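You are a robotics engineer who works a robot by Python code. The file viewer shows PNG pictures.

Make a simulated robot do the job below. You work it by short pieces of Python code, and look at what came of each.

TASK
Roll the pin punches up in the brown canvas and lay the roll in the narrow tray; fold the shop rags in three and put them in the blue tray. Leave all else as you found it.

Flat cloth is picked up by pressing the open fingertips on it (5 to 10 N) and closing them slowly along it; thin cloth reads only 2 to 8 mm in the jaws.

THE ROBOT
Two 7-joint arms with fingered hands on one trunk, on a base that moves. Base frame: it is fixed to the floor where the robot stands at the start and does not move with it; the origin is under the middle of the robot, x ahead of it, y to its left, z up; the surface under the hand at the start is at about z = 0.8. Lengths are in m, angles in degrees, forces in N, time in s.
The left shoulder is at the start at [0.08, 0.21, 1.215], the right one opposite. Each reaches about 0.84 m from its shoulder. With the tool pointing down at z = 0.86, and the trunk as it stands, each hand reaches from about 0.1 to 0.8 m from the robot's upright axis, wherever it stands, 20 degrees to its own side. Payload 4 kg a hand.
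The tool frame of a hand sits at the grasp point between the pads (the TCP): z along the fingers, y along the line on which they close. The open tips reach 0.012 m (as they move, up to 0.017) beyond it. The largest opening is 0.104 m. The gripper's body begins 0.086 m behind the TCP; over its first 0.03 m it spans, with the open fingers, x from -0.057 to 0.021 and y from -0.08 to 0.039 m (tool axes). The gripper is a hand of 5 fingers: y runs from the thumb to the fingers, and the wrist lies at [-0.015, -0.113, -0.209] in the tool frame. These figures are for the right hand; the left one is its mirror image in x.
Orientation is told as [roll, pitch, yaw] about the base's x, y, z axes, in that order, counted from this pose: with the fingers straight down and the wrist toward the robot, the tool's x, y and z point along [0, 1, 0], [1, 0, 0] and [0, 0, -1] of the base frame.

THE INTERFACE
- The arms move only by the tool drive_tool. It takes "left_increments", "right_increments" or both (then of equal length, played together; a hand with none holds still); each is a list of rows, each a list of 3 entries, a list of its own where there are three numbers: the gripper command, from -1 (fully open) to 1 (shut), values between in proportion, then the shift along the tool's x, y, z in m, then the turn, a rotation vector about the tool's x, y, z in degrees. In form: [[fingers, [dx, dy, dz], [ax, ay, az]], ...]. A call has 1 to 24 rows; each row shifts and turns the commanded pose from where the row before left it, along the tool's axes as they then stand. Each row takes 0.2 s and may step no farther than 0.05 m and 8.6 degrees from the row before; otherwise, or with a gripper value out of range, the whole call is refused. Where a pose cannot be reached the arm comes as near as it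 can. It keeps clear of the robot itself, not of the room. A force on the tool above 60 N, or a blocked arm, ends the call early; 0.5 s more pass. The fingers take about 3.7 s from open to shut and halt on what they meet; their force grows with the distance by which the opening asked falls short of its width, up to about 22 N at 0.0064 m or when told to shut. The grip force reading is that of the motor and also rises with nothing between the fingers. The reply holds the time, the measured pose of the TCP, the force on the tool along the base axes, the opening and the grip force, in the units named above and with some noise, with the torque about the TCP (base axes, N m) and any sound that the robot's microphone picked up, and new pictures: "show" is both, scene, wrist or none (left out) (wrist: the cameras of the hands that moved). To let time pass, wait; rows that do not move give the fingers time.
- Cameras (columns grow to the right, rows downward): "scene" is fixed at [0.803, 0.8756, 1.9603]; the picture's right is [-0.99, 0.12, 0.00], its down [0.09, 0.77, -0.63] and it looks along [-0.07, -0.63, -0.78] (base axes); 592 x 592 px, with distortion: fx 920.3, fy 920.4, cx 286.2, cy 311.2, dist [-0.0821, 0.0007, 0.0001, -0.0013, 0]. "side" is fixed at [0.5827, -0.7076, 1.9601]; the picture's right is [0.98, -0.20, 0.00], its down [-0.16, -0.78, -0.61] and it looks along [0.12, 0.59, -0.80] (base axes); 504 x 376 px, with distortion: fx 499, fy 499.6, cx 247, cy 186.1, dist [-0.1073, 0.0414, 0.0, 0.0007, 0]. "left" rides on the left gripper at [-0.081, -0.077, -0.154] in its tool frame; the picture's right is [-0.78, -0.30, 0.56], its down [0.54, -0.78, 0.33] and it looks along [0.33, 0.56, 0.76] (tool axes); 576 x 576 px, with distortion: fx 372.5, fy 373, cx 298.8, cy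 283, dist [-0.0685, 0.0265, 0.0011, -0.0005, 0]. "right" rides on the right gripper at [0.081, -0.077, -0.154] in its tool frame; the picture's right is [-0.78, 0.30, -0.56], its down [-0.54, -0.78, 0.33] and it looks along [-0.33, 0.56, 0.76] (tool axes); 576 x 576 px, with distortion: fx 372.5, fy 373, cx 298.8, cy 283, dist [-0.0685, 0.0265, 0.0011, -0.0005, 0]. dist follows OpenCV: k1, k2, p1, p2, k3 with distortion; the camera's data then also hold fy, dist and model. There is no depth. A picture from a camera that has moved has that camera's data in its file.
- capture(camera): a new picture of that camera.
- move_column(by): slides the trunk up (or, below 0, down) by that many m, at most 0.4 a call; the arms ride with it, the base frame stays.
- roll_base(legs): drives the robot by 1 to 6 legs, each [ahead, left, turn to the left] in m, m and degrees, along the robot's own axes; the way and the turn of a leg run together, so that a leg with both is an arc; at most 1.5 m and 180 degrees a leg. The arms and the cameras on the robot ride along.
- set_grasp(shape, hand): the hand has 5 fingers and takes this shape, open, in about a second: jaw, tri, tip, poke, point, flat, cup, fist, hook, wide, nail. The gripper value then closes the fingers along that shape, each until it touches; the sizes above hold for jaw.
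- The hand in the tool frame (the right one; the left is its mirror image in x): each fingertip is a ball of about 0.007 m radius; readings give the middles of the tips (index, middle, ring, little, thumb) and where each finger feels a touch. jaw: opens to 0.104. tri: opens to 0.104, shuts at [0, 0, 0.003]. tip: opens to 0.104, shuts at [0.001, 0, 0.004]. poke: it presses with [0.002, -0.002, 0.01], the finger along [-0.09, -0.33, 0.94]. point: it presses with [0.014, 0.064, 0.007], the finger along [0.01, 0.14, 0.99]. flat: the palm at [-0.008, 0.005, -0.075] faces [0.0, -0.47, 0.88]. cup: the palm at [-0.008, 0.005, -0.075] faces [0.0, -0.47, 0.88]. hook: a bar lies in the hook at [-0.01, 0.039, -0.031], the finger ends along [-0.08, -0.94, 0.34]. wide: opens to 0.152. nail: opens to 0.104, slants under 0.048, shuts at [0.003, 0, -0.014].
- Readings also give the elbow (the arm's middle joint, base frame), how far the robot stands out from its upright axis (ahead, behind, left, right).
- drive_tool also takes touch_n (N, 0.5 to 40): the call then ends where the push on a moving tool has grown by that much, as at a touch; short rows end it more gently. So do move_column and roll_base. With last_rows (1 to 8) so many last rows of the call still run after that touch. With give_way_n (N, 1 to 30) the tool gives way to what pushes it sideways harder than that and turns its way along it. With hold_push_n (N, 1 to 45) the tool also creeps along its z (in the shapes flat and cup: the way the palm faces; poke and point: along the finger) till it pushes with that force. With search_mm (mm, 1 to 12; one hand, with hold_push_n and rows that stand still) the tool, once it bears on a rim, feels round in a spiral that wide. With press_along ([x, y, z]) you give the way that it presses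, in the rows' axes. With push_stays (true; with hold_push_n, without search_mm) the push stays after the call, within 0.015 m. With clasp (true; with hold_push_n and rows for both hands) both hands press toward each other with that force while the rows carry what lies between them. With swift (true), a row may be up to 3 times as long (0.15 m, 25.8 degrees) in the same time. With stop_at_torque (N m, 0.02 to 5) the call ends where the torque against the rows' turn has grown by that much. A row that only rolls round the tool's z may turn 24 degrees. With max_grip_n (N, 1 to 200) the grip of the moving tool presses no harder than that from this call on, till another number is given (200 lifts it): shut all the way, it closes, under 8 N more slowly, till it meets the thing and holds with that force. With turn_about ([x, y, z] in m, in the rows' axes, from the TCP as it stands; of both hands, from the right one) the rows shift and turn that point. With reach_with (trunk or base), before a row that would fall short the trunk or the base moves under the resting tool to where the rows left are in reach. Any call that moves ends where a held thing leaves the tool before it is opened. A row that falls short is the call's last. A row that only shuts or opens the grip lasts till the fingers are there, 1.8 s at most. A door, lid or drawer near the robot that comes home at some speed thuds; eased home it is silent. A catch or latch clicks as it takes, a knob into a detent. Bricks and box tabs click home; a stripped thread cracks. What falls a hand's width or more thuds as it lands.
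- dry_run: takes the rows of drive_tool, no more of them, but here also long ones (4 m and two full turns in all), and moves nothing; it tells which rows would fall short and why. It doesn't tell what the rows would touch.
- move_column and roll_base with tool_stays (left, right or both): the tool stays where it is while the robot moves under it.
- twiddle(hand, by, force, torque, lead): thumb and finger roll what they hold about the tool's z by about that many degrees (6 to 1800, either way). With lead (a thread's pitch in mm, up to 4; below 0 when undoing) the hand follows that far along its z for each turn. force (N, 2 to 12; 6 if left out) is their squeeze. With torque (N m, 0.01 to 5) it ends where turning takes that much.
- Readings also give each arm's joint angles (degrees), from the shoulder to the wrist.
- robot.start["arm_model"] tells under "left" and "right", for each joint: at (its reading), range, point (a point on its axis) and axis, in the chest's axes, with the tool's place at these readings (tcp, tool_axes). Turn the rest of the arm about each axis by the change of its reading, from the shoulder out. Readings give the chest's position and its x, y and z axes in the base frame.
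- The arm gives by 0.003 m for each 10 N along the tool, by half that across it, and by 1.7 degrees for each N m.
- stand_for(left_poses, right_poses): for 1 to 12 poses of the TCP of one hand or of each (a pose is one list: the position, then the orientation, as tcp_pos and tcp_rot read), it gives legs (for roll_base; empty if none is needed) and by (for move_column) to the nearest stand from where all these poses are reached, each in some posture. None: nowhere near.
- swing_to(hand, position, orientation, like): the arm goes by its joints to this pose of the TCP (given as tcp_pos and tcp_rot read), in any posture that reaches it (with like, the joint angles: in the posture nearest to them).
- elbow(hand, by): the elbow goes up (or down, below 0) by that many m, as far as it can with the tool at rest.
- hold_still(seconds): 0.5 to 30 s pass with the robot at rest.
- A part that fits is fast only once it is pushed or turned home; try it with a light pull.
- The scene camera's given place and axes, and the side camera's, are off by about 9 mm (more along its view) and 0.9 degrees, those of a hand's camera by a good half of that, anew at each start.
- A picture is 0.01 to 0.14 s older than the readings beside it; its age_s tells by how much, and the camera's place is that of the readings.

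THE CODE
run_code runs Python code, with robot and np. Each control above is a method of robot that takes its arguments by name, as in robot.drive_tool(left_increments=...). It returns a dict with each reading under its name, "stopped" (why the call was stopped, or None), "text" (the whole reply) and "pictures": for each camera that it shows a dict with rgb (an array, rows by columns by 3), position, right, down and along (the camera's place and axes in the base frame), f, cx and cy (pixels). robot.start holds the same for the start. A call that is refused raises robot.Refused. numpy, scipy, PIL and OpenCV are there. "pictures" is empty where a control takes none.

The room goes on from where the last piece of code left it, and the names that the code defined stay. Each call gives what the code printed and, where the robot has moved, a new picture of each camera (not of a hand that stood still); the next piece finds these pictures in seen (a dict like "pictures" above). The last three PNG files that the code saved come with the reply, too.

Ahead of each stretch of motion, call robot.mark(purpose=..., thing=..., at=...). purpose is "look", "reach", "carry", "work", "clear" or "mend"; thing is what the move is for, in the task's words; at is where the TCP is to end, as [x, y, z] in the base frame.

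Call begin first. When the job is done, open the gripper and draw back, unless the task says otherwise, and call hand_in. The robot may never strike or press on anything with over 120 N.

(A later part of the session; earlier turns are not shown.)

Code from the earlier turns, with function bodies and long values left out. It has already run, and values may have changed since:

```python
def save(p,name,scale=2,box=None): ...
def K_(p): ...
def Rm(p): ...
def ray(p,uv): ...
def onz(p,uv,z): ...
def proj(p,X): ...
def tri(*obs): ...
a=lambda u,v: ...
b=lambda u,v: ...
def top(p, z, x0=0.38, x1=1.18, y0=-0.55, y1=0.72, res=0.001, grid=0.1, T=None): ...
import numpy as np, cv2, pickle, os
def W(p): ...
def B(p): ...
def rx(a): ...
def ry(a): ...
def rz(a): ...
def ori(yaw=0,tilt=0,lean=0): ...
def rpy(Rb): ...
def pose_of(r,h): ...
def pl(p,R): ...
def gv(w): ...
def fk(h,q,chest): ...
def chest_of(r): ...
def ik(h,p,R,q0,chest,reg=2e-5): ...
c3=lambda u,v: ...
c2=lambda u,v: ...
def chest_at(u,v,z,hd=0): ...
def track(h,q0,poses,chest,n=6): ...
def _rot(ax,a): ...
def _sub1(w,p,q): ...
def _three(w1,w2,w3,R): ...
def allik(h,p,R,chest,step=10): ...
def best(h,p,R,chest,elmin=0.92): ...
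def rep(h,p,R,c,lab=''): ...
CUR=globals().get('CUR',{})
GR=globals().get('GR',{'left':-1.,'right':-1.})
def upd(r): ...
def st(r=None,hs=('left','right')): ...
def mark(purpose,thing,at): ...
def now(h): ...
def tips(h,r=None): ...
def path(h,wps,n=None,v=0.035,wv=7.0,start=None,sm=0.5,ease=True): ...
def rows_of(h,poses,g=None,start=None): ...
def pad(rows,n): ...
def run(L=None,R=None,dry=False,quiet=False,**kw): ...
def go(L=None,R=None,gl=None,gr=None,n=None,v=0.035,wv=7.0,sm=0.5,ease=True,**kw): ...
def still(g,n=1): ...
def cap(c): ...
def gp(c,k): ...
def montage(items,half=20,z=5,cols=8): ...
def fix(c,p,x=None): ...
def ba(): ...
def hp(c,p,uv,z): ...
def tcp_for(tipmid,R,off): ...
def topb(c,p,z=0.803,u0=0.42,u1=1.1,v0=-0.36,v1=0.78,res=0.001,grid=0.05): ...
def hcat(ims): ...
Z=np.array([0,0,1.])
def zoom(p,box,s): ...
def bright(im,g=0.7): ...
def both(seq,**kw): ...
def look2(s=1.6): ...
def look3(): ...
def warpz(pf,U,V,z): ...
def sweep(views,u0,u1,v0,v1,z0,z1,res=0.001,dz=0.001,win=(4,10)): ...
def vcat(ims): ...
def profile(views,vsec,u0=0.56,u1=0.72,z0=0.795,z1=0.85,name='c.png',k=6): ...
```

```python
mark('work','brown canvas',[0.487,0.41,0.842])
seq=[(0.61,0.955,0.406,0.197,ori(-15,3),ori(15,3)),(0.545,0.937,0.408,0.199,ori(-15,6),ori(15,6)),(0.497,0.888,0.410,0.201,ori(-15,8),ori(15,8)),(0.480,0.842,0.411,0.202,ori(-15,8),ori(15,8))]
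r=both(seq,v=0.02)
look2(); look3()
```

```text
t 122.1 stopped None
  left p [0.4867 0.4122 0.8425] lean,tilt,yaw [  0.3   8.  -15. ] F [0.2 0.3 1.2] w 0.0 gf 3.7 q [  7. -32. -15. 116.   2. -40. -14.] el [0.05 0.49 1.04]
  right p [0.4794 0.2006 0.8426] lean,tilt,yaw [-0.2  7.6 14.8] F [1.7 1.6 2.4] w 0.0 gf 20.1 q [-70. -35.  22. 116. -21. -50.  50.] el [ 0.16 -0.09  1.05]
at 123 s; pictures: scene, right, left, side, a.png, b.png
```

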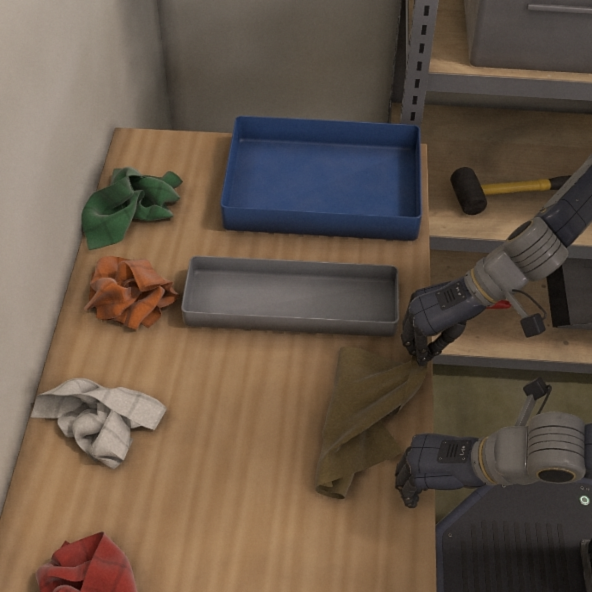

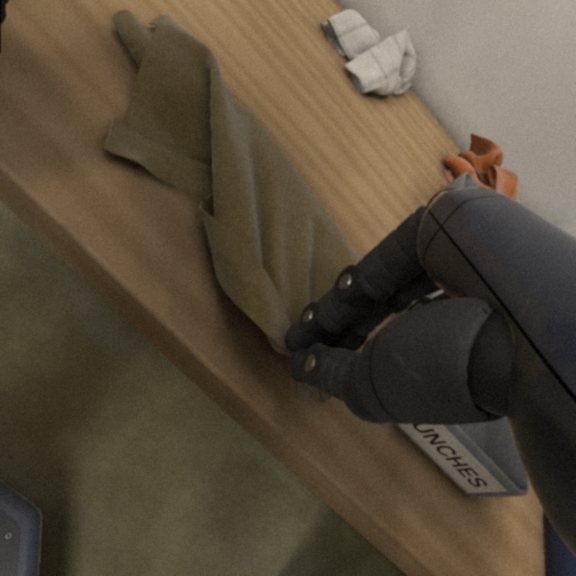

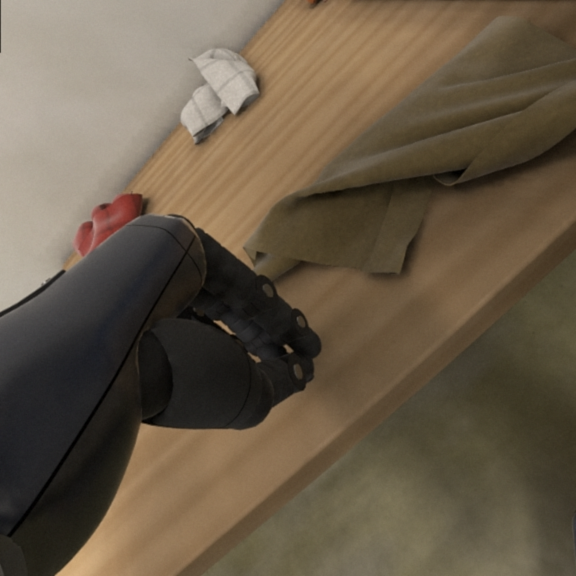

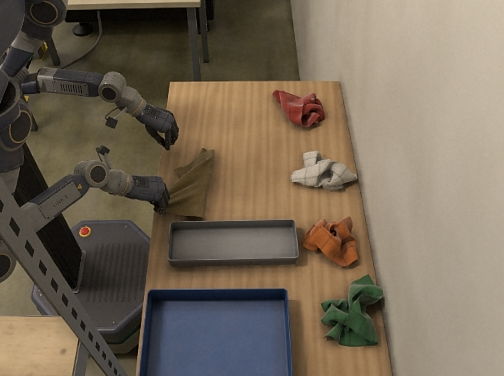

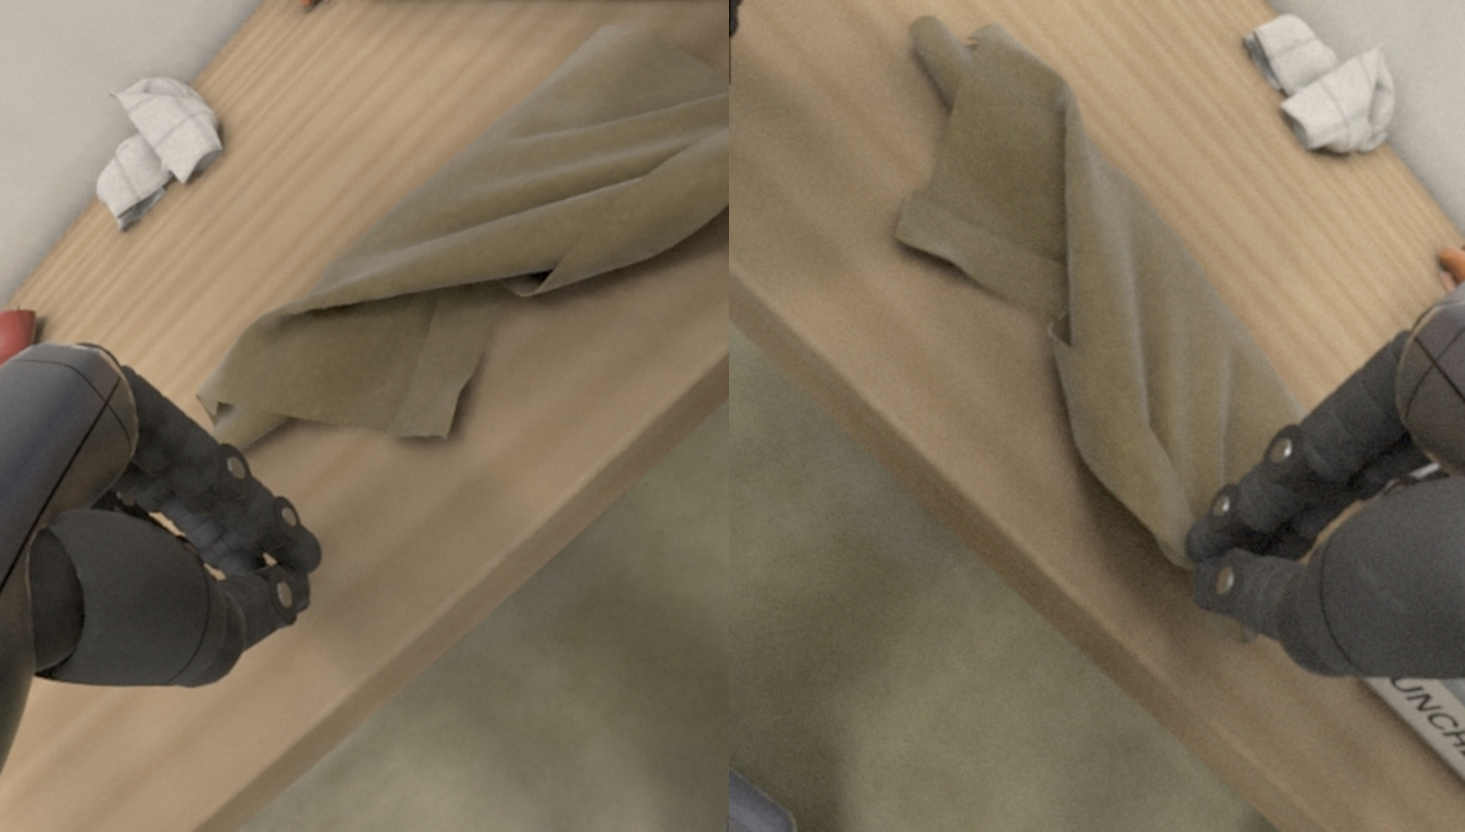

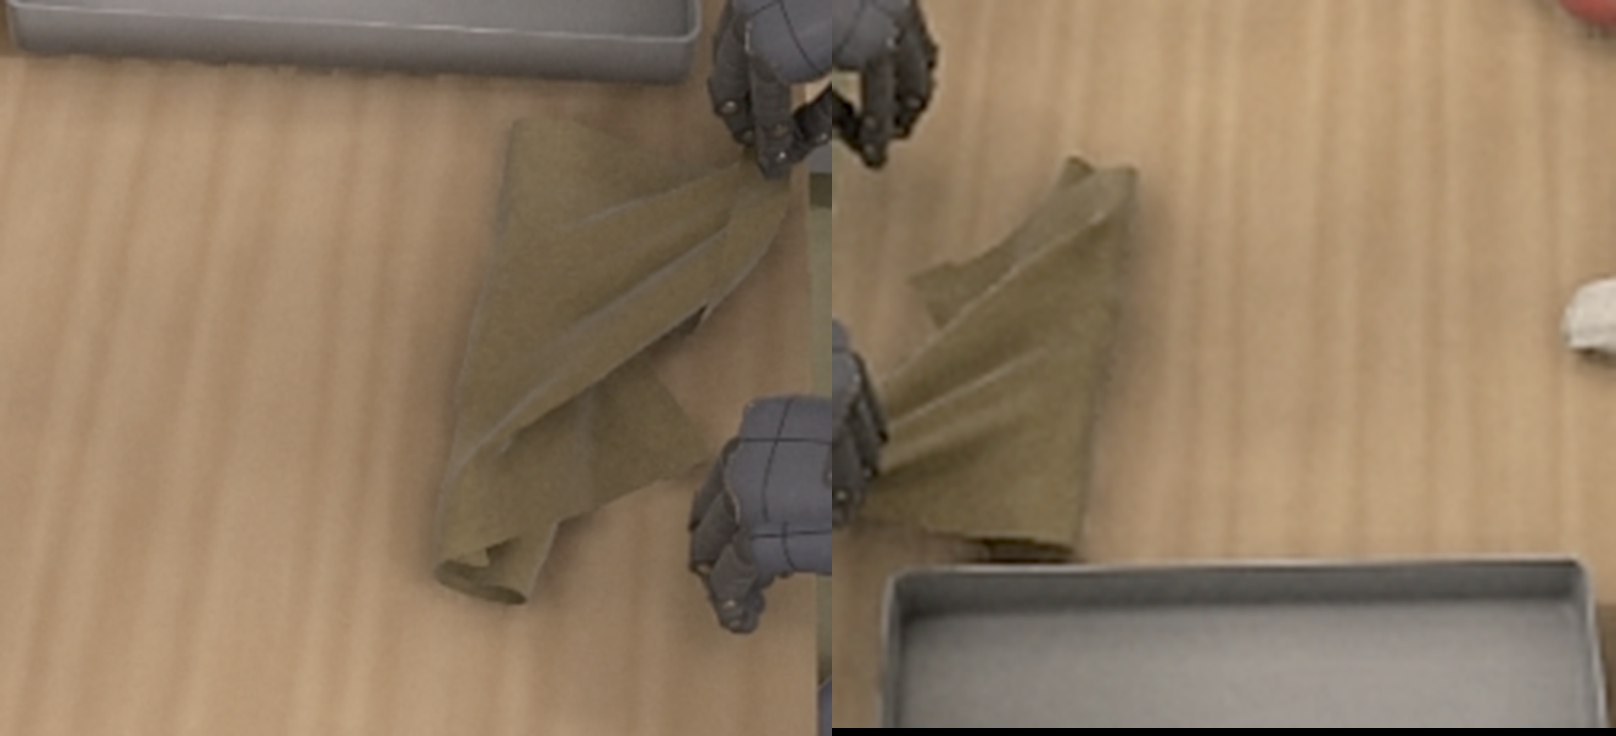

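```python
def tri2(*obs): 
    X,e=tri(*[(fix(c,p),uv) for c,p,uv in obs]); return B(X),e
print(tri2(('left',seen['left'],(399,273)),('right',seen['right'],(105,148))))
hcat([topb(c,seen[c],0.803,0.44,0.68,0.14,0.48,0.0006,0.05) for c in ('scene','left','right')]).save('a.png')
```

```text
(array([0.5077, 0.3459, 0.8063]), [0.0002, 0.0002])
at 123 s; pictures: a.png
```

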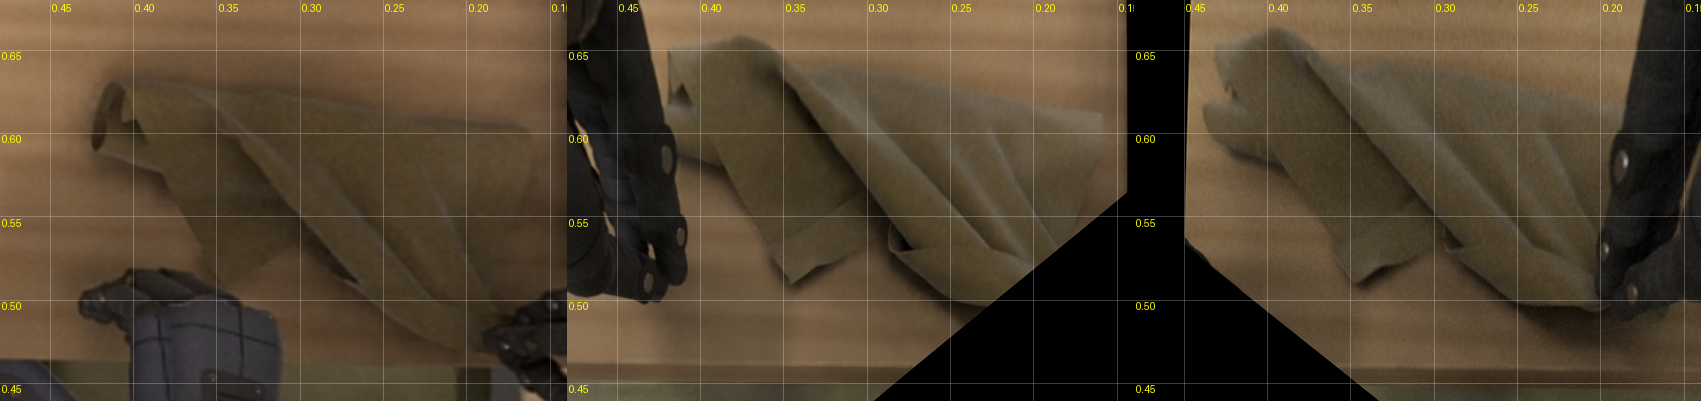

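```python
RL=ori(-30,0.5); pl_=np.array([0.529,0.338,0])
mark('mend','brown canvas',pl_+Z*0.812)
r=go(L=[(pl_+Z*0.845,RL),(pl_+Z*0.812,RL)],gl=gv(0.024),v=0.02)
def pinch(hs,w,shift,F=9,pre=2,grip=20,**kw):
    rows={h:still(gv(w),pre)+[[1.0,[0,s/4,0],[0,0,0]]]*4+still(1,2) for h,s in zip(hs,shift)}
    return run(rows.get('left'),rows.get('right'),hold_push_n=F,max_grip_n=grip,**kw)
r=pinch(['left'],0.024,[0.008],pre=3)
pL,RL=now('left'); r=go(L=[(pL+[-0.005,0.008,0.02],None)],n=3)
look2()
```

```text
t 124.6 stopped None
  left p [0.529  0.3378 0.8123] lean,tilt,yaw [ -0.1   0.3 -29.8] F [-1.5 -0.7  2.9] w 0.0259 gf 0.0 q [  4. -11. -25. 101.   2. -55. -12.] el [0.15 0.51 0.99]
t 126.9 stopped None
  left p [0.5357 0.3324 0.8124] lean,tilt,yaw [ -0.2   0.6 -30.3] F [-3.3 -0.9  9.5] w 0.0 gf 20.2 q [  4.  -9. -26. 100.   3. -55. -11.] el [0.16 0.51 0.99]
  > left_touch: [-, -, -, -, [-0.0029, -0.0145, 0.0127]]
t 128.1 stopped None
  left p [0.5306 0.3415 0.8285] lean,tilt,yaw [ -0.1   0.4 -30.3] F [-1.5  0.8  0.8] w 0.0 gf 20.3 q [  4. -10. -25. 104.   3. -58. -13.] el [0.16 0.51 0.99]
at 128 s; pictures: scene, left, side, a.png
```

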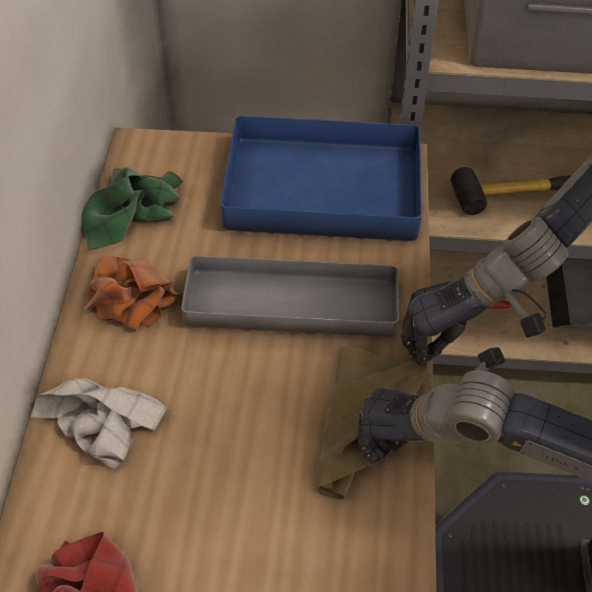

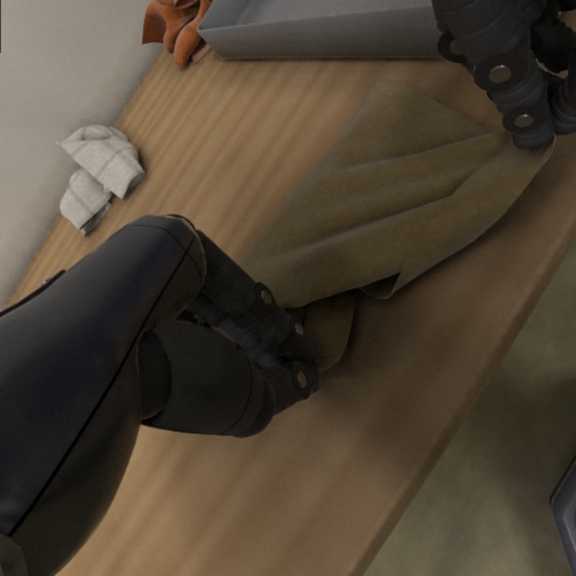

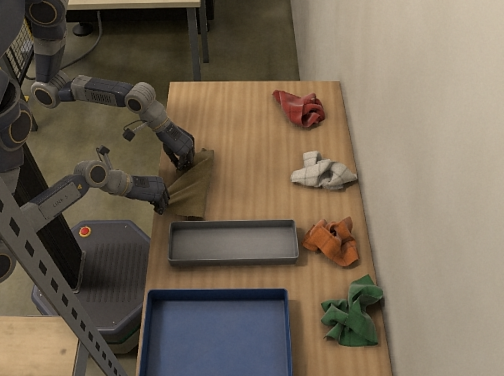

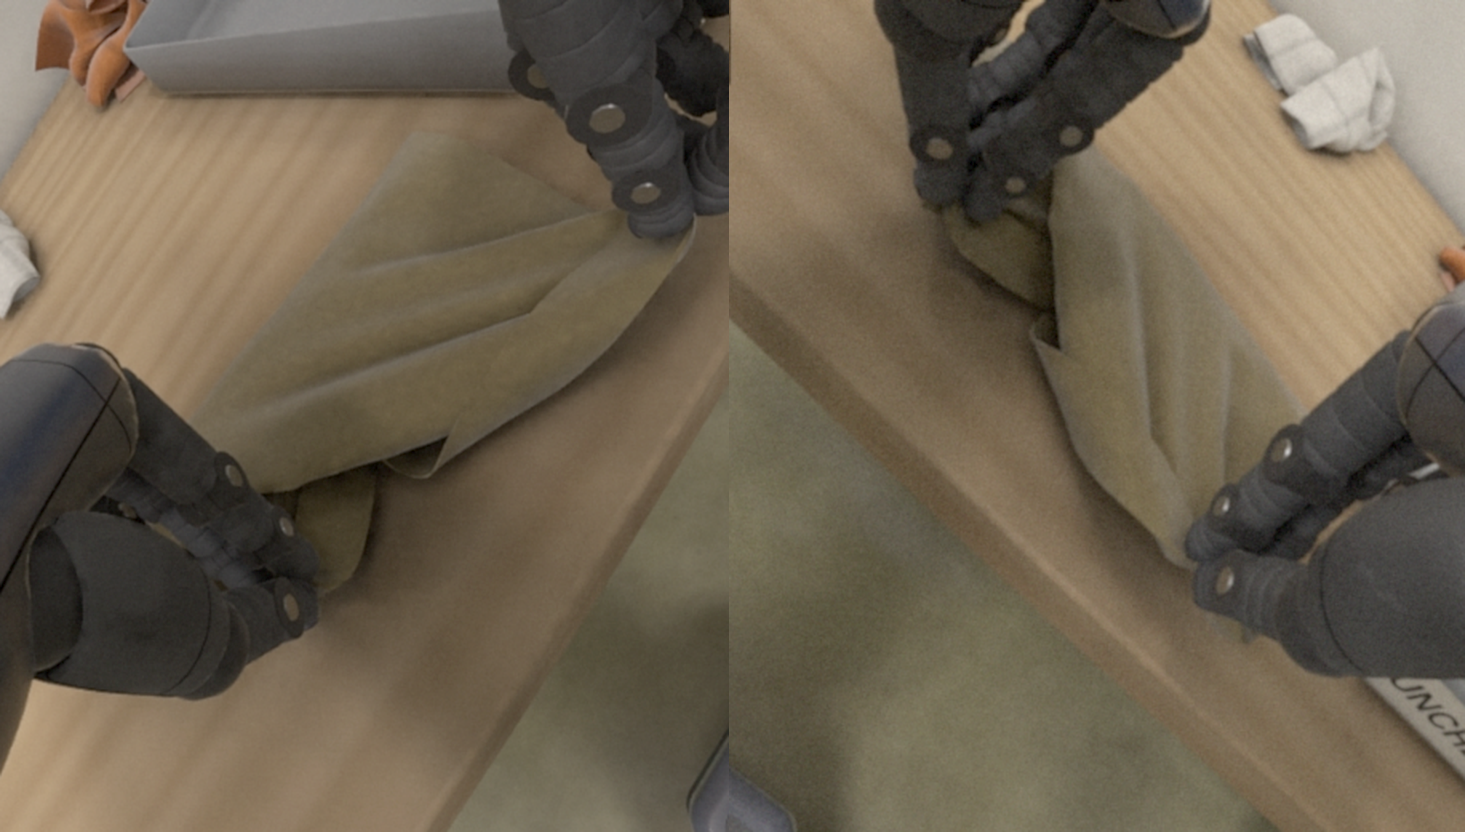

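```python
mark('work','brown canvas',[0.49,0.405,0.825])
r=go(L=[([0.51,0.385,0.838],ori(-22,4)),([0.49,0.405,0.826],ori(-18,8))],R=[([0.479,0.203,0.826],ori(15,8))],v=0.014)
look2(); look3()
```

```text
t 129.9 stopped None
  left p [0.49   0.4048 0.8269] lean,tilt,yaw [ -0.   8. -18.] F [-1.1 -2.2  1.1] w 0.0 gf 20.0 q [  6. -31. -14. 112.   6. -39. -18.] el [0.06 0.5  1.04]
  right p [0.4788 0.2033 0.8261] lean,tilt,yaw [-0.2  8.1 15.3] F [3.4 0.7 2.3] w 0.0 gf 19.7 q [-70. -34.  20. 113. -24. -47.  52.] el [ 0.16 -0.08  1.05]
at 133 s; pictures: scene, right, left, side, a.png, b.png
```

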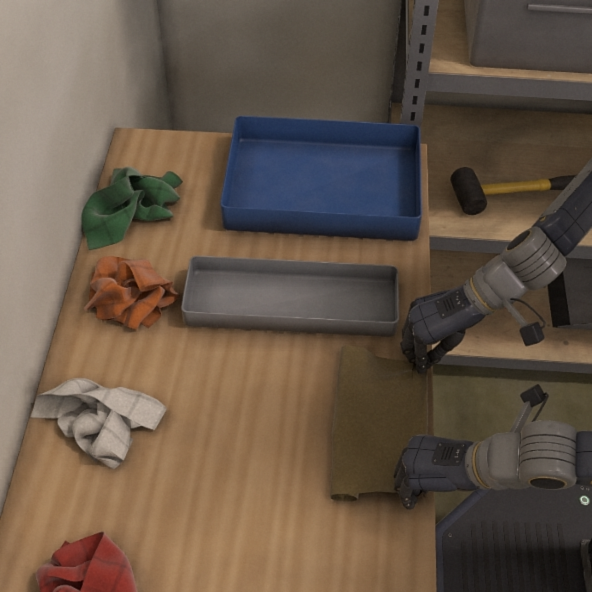

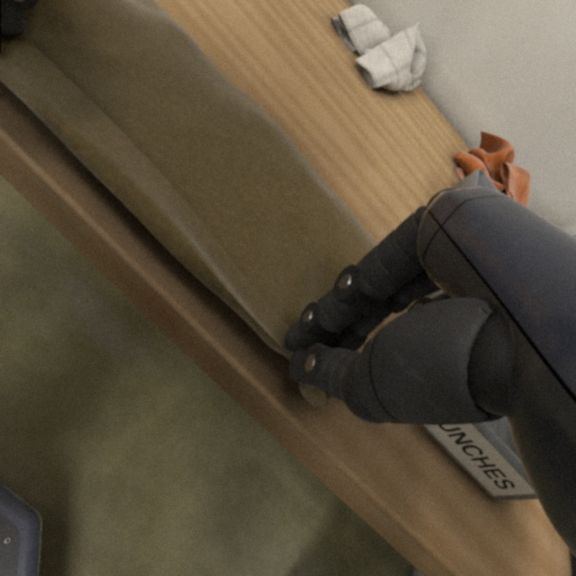

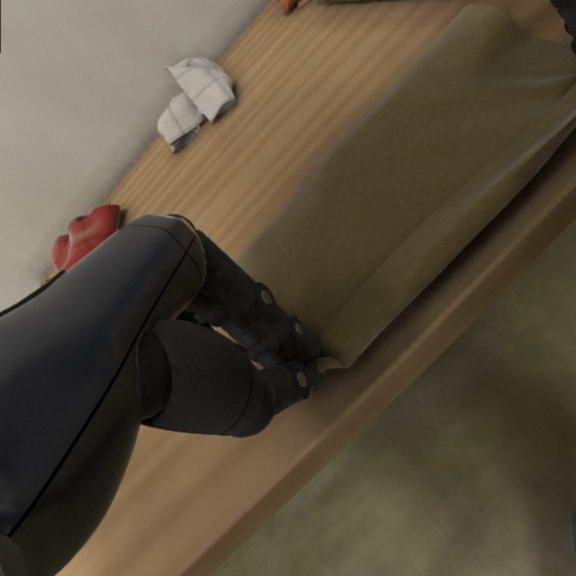

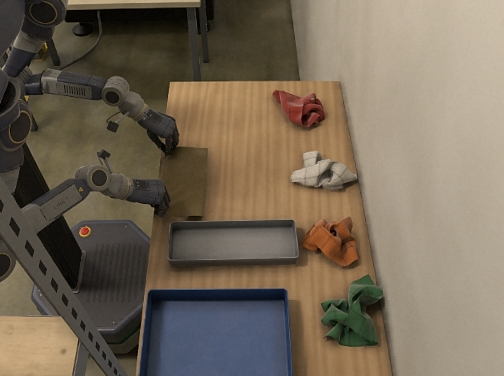

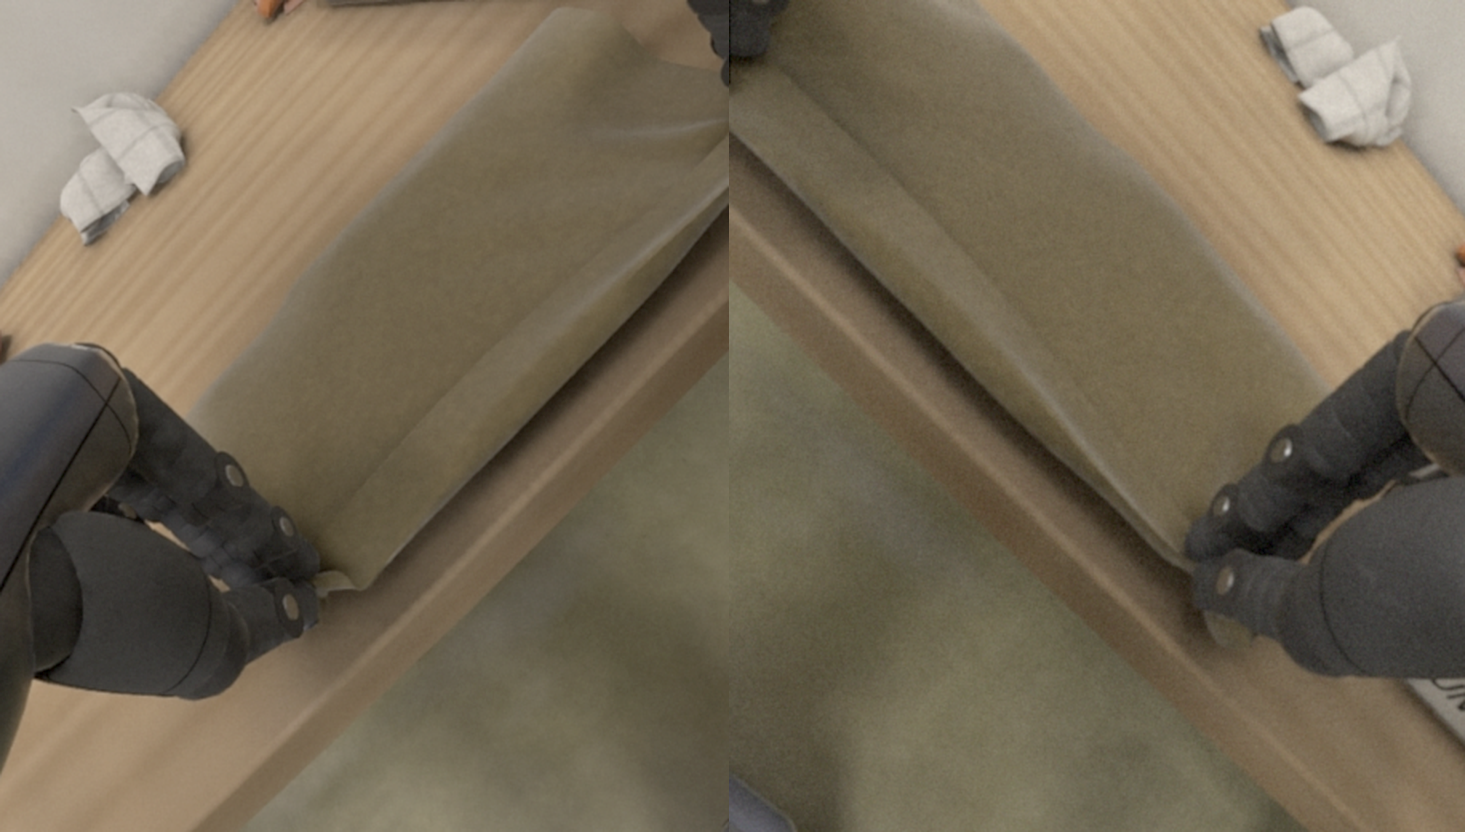

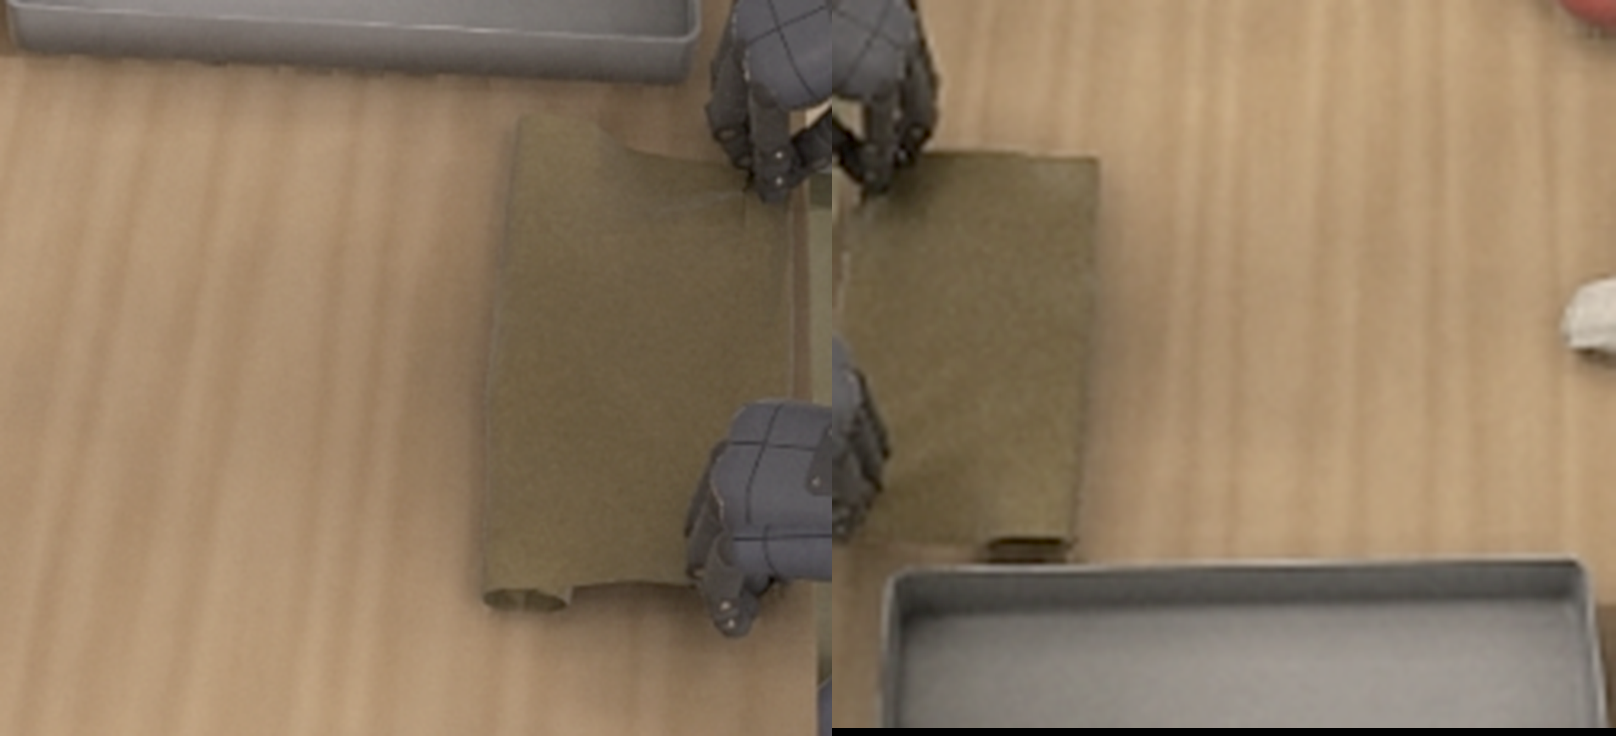

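```python
pL,RL=now('left');pR,RR=now('right')
mark('clear','brown canvas',pL+[-0.04,0.0,0.0])
r=go(L=[(pL+[-0.012,0,-0.006],None)],R=[(pR+[-0.012,0,-0.006],None)],gl=gv(0.024),gr=gv(0.024),n=4,quiet=True)
r=go(L=[(pL+[-0.05,0,-0.006],None),(pL+[-0.07,0.02,0.04],None)],R=[(pR+[-0.05,0,-0.006],None),(pR+[-0.07,0.02,0.04],None)],v=0.02)
look2(); look3()
profile([('left',cap('left')),('right',cap('right'))],[0.27,0.305,0.34],0.44,0.64,0.785,0.85,k=5)
```

```text
t 137.2 stopped None
  left p [0.4201 0.4246 0.8668] lean,tilt,yaw [  0.1   8.  -18. ] F [ 0.8 -1.7 -0.9] w 0.0251 gf 0.0 q [ -0. -48.  -7. 126.  10. -35. -21.] el [-0.01  0.51  1.1 ]
  right p [0.4086 0.2234 0.8662] lean,tilt,yaw [ 0.1  8.1 15.3] F [ 1.6  0.3 -1. ] w 0.0267 gf 0.0 q [-64. -40.   1. 124. -38. -57.  62.] el [ 0.14 -0.1   1.07]
at 137 s; pictures: scene, right, left, side, a.png, b.png, c.png
```

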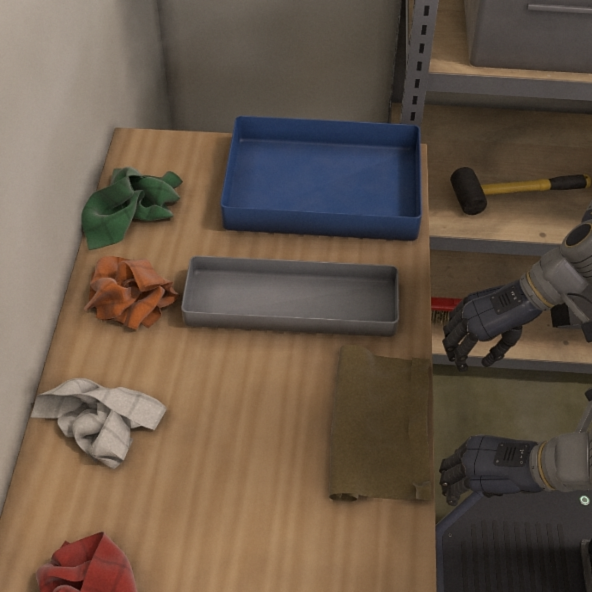

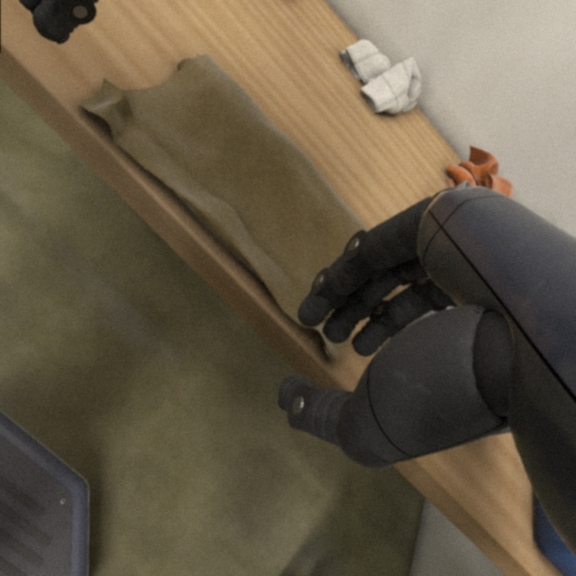

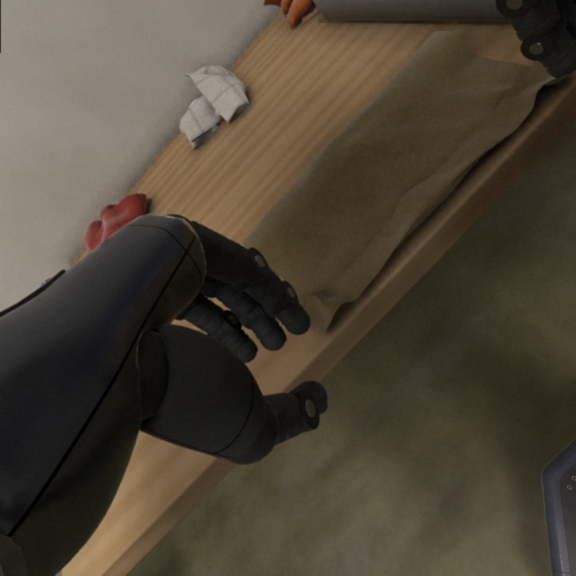

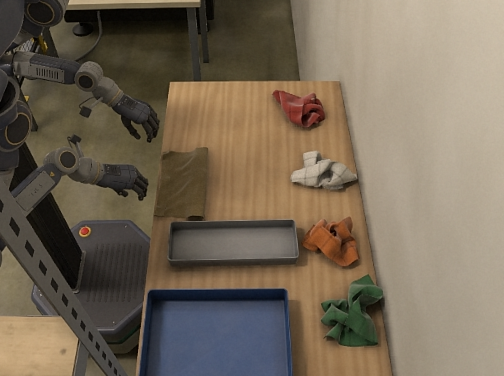

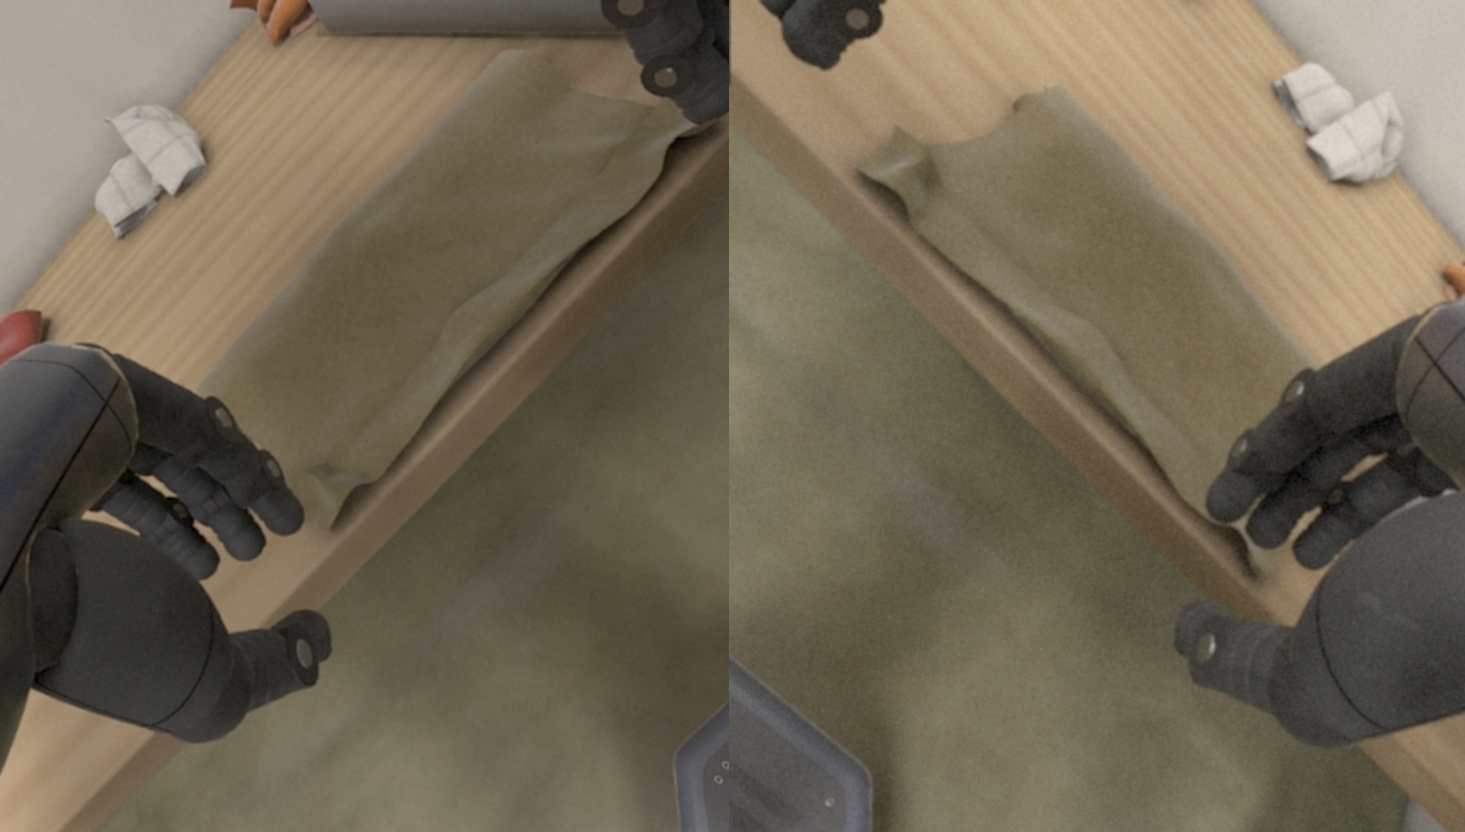

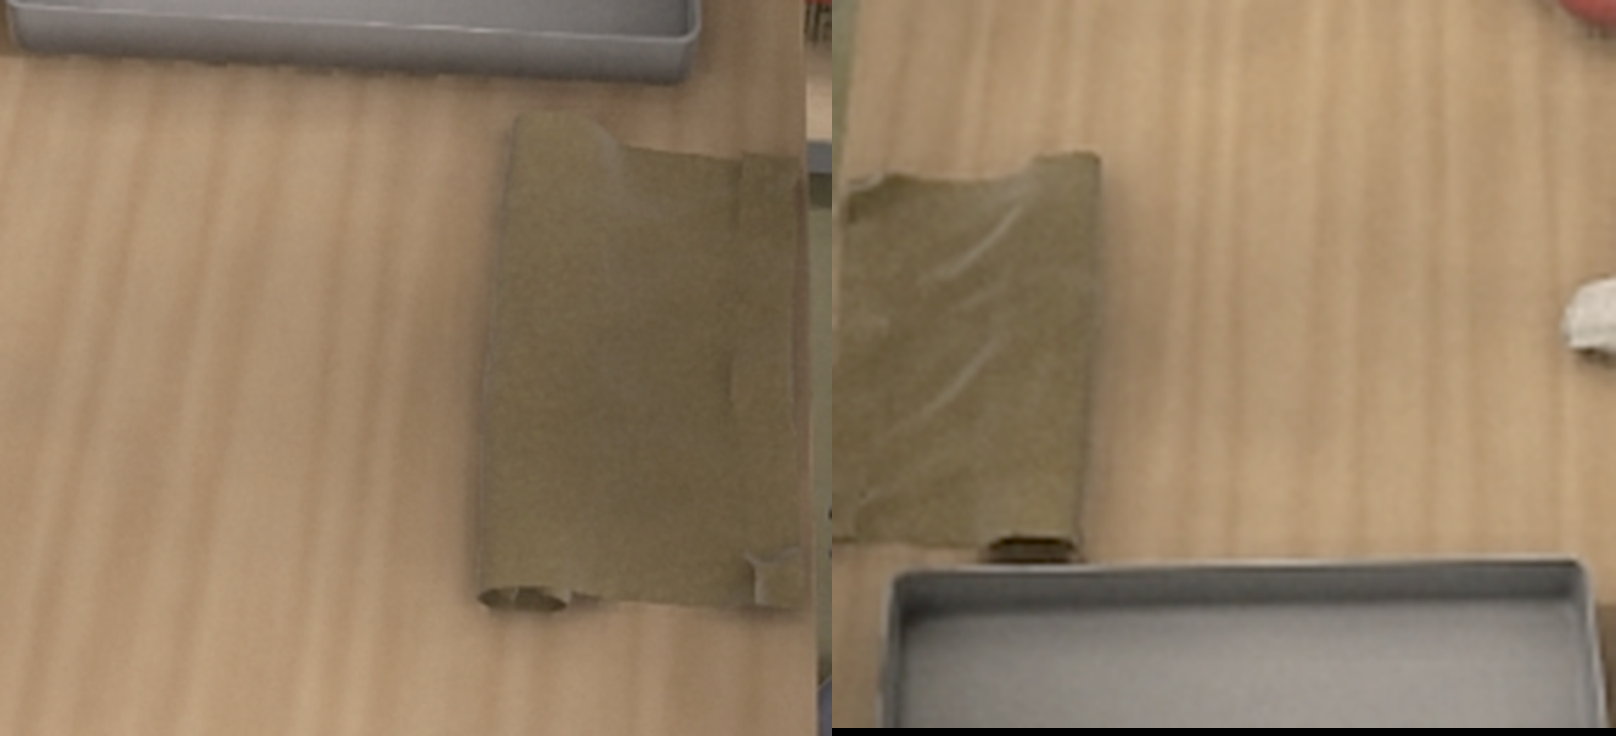

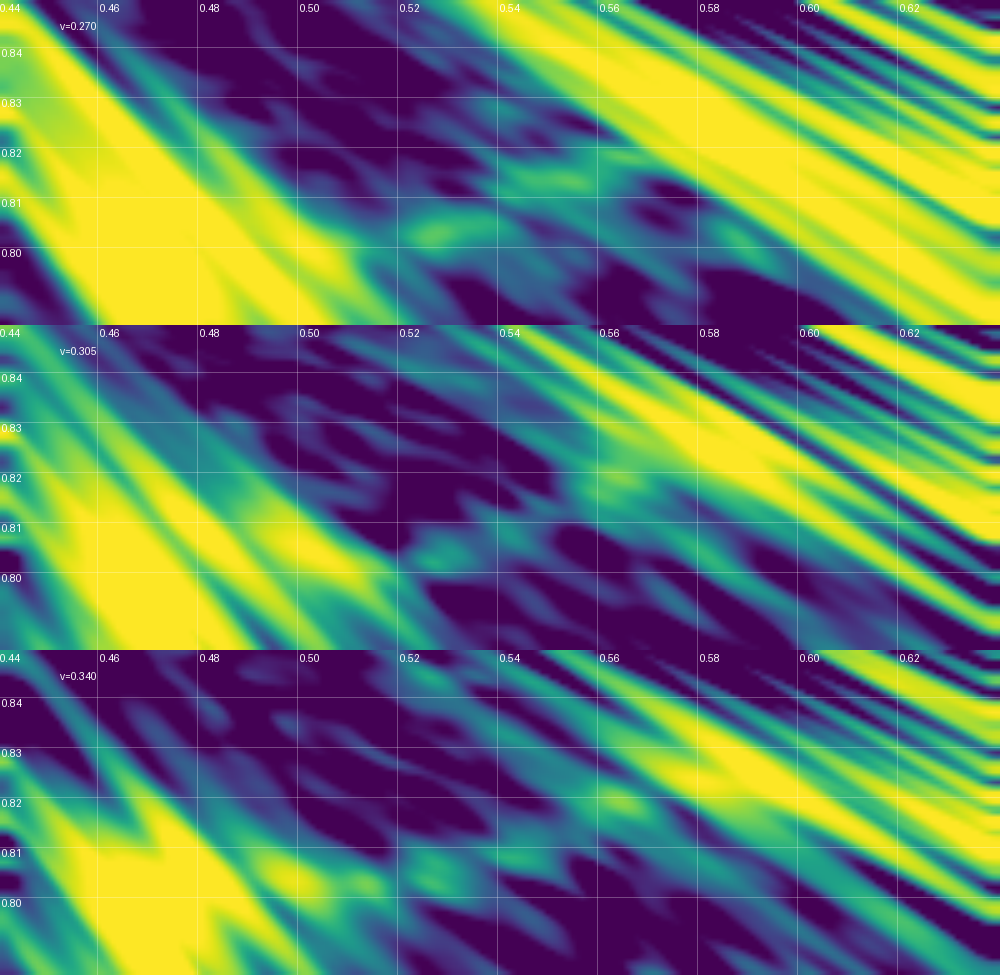

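```python
def fmid(h): return np.array(CUR[h+'_fingertips'])[:2].mean(0)
RL=ori(-20,-12); RR=ori(45,-25)
aL=tcp_for([0.503,0.312,0.8092],RL,fmid('left')); aR=tcp_for([0.585,0.245,0.8255],RR,fmid('right'))
mark('work','brown canvas',aL)
Lw=[(aL+[-0.01,0.02,0.05],RL),(aL+[0,0,0.02],RL),(aL,RL)];Rw=[(aR+[-0.02,0,0.05],RR),(aR+[0,0,0.02],RR),(aR,RR)]
go(L=Lw,R=Rw,dry=True)
r=go(L=Lw,R=Rw,v=0.025)
look2()
```

```text
DRY: every row is in reach
left fingertips at the last pose, as now bent (base frame): [[0.548, 0.208, 0.81], [0.556, 0.222, 0.81], [0.567, 0.236, 0.813], [0.577, 0.247, 0.825], [0.518, 0.232, 0.819]]
right fingertips at the last pose, as now bent (base frame): [[0.615, 0.141, 0.825], [0.625, 0.127, 0.826], [0.636, 0.114, 0.827], [0.65, 0.105, 0.839], [0.59, 0.116, 0.842]]
t 139.7 stopped None
  left p [0.4862 0.3157 0.8179] lean,tilt,yaw [ -0.2 -12.2 -19.8] F [-2.3 -0.4  1.8] w 0.0251 gf 0.1 q [ 17.  -8. -50. 102. -11. -73.  13.] el [0.18 0.51 0.99]
  right p [0.5729 0.2348 0.8366] lean,tilt,yaw [ -0.2 -25.   44.6] F [-0.8  2.4  2.4] w 0.0267 gf 0.1 q [-56.  24.  50.  84. -11. -90. -38.] el [0.28 0.19 1.01]
at 140 s; pictures: scene, right, left, side, a.png
```

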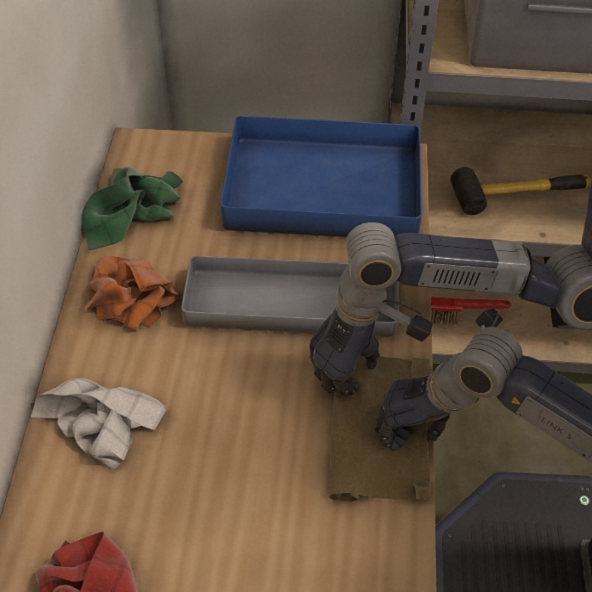

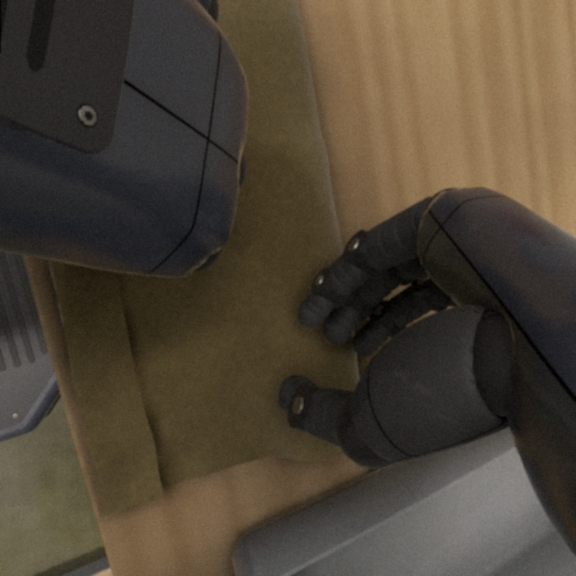

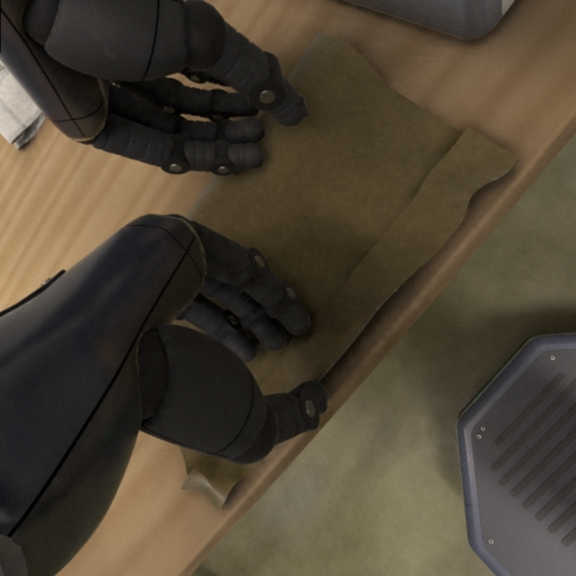

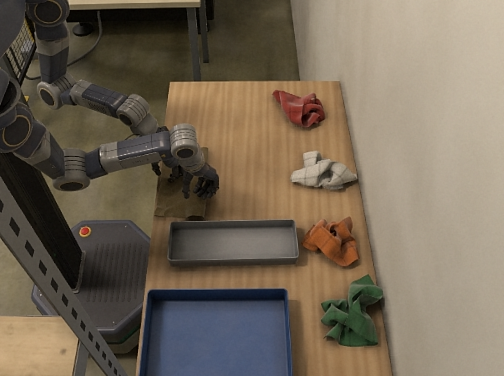

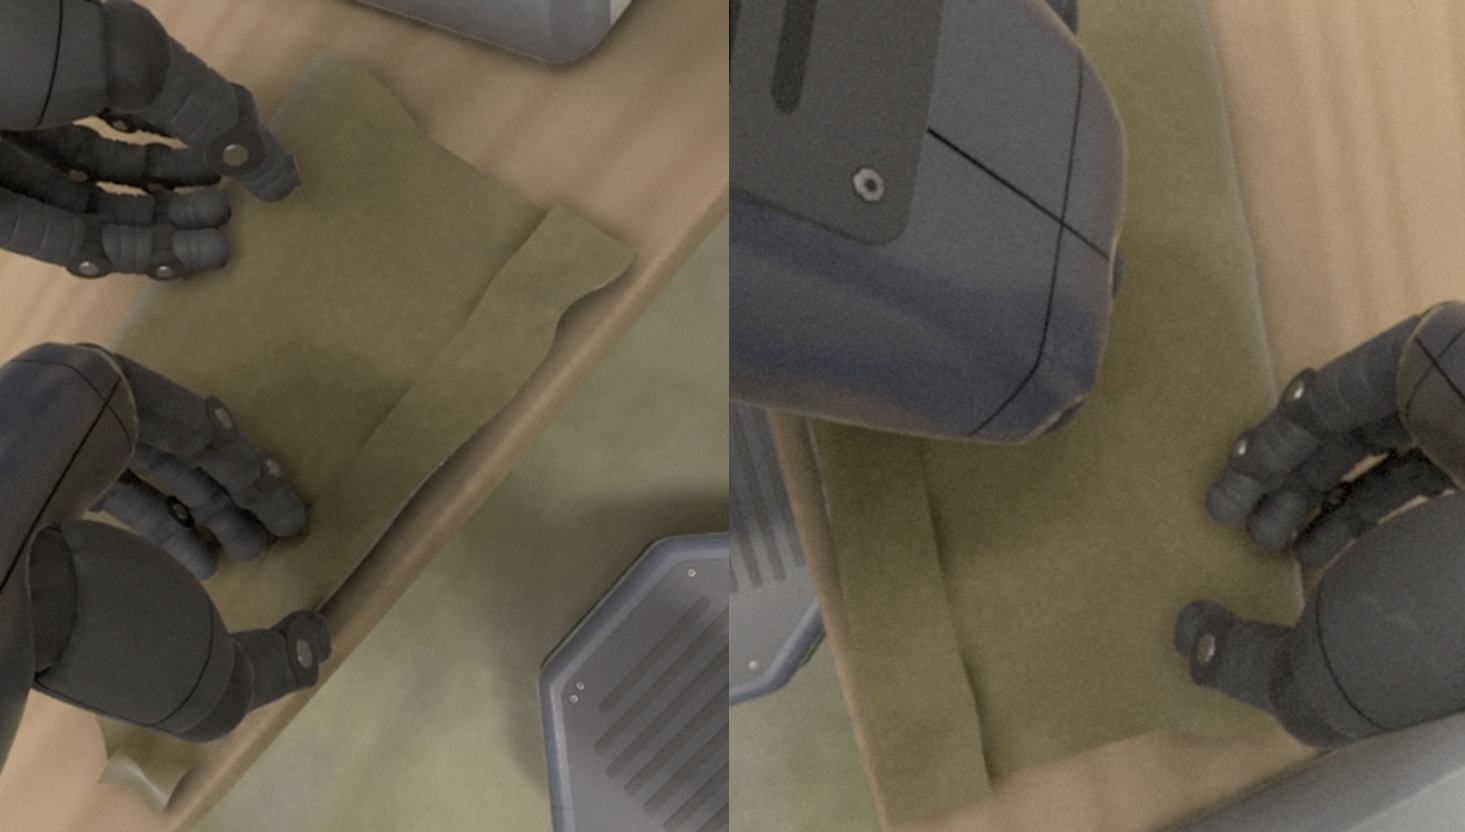

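```python
pL,RL=now('left');pR,RR=now('right')
mark('work','brown canvas',pL+[-0.07,0,-0.004])
Rr=rows_of('right',[(pR-[0,0,0.0025],RR)])
Lr=still(GR['left'])+rows_of('left',path('left',[(pL+[-0.008,0,-0.0005],None),(pL+[-0.045,0,-0.001],None),(pL+[-0.07,0,-0.006],None)],v=0.012))
r=run(Lr,Rr)
look2(); look3()
```

```text
t 142.0 stopped None
  left p [0.4165 0.3162 0.8114] lean,tilt,yaw [ -0.1 -12.1 -19.7] F [-1.3 -0.1  2.8] w 0.0251 gf 0.0 q [ 13. -25. -45. 109. -21. -66.   9.] el [0.09 0.49 1.02]
  right p [0.5733 0.2354 0.8344] lean,tilt,yaw [ -0.3 -24.9  44.5] F [-0.3  2.   4.5] w 0.0262 gf 0.0 q [-56.  24.  50.  84. -11. -89. -38.] el [0.28 0.19 1.01]
at 142 s; pictures: scene, left, side, a.png, b.png
```

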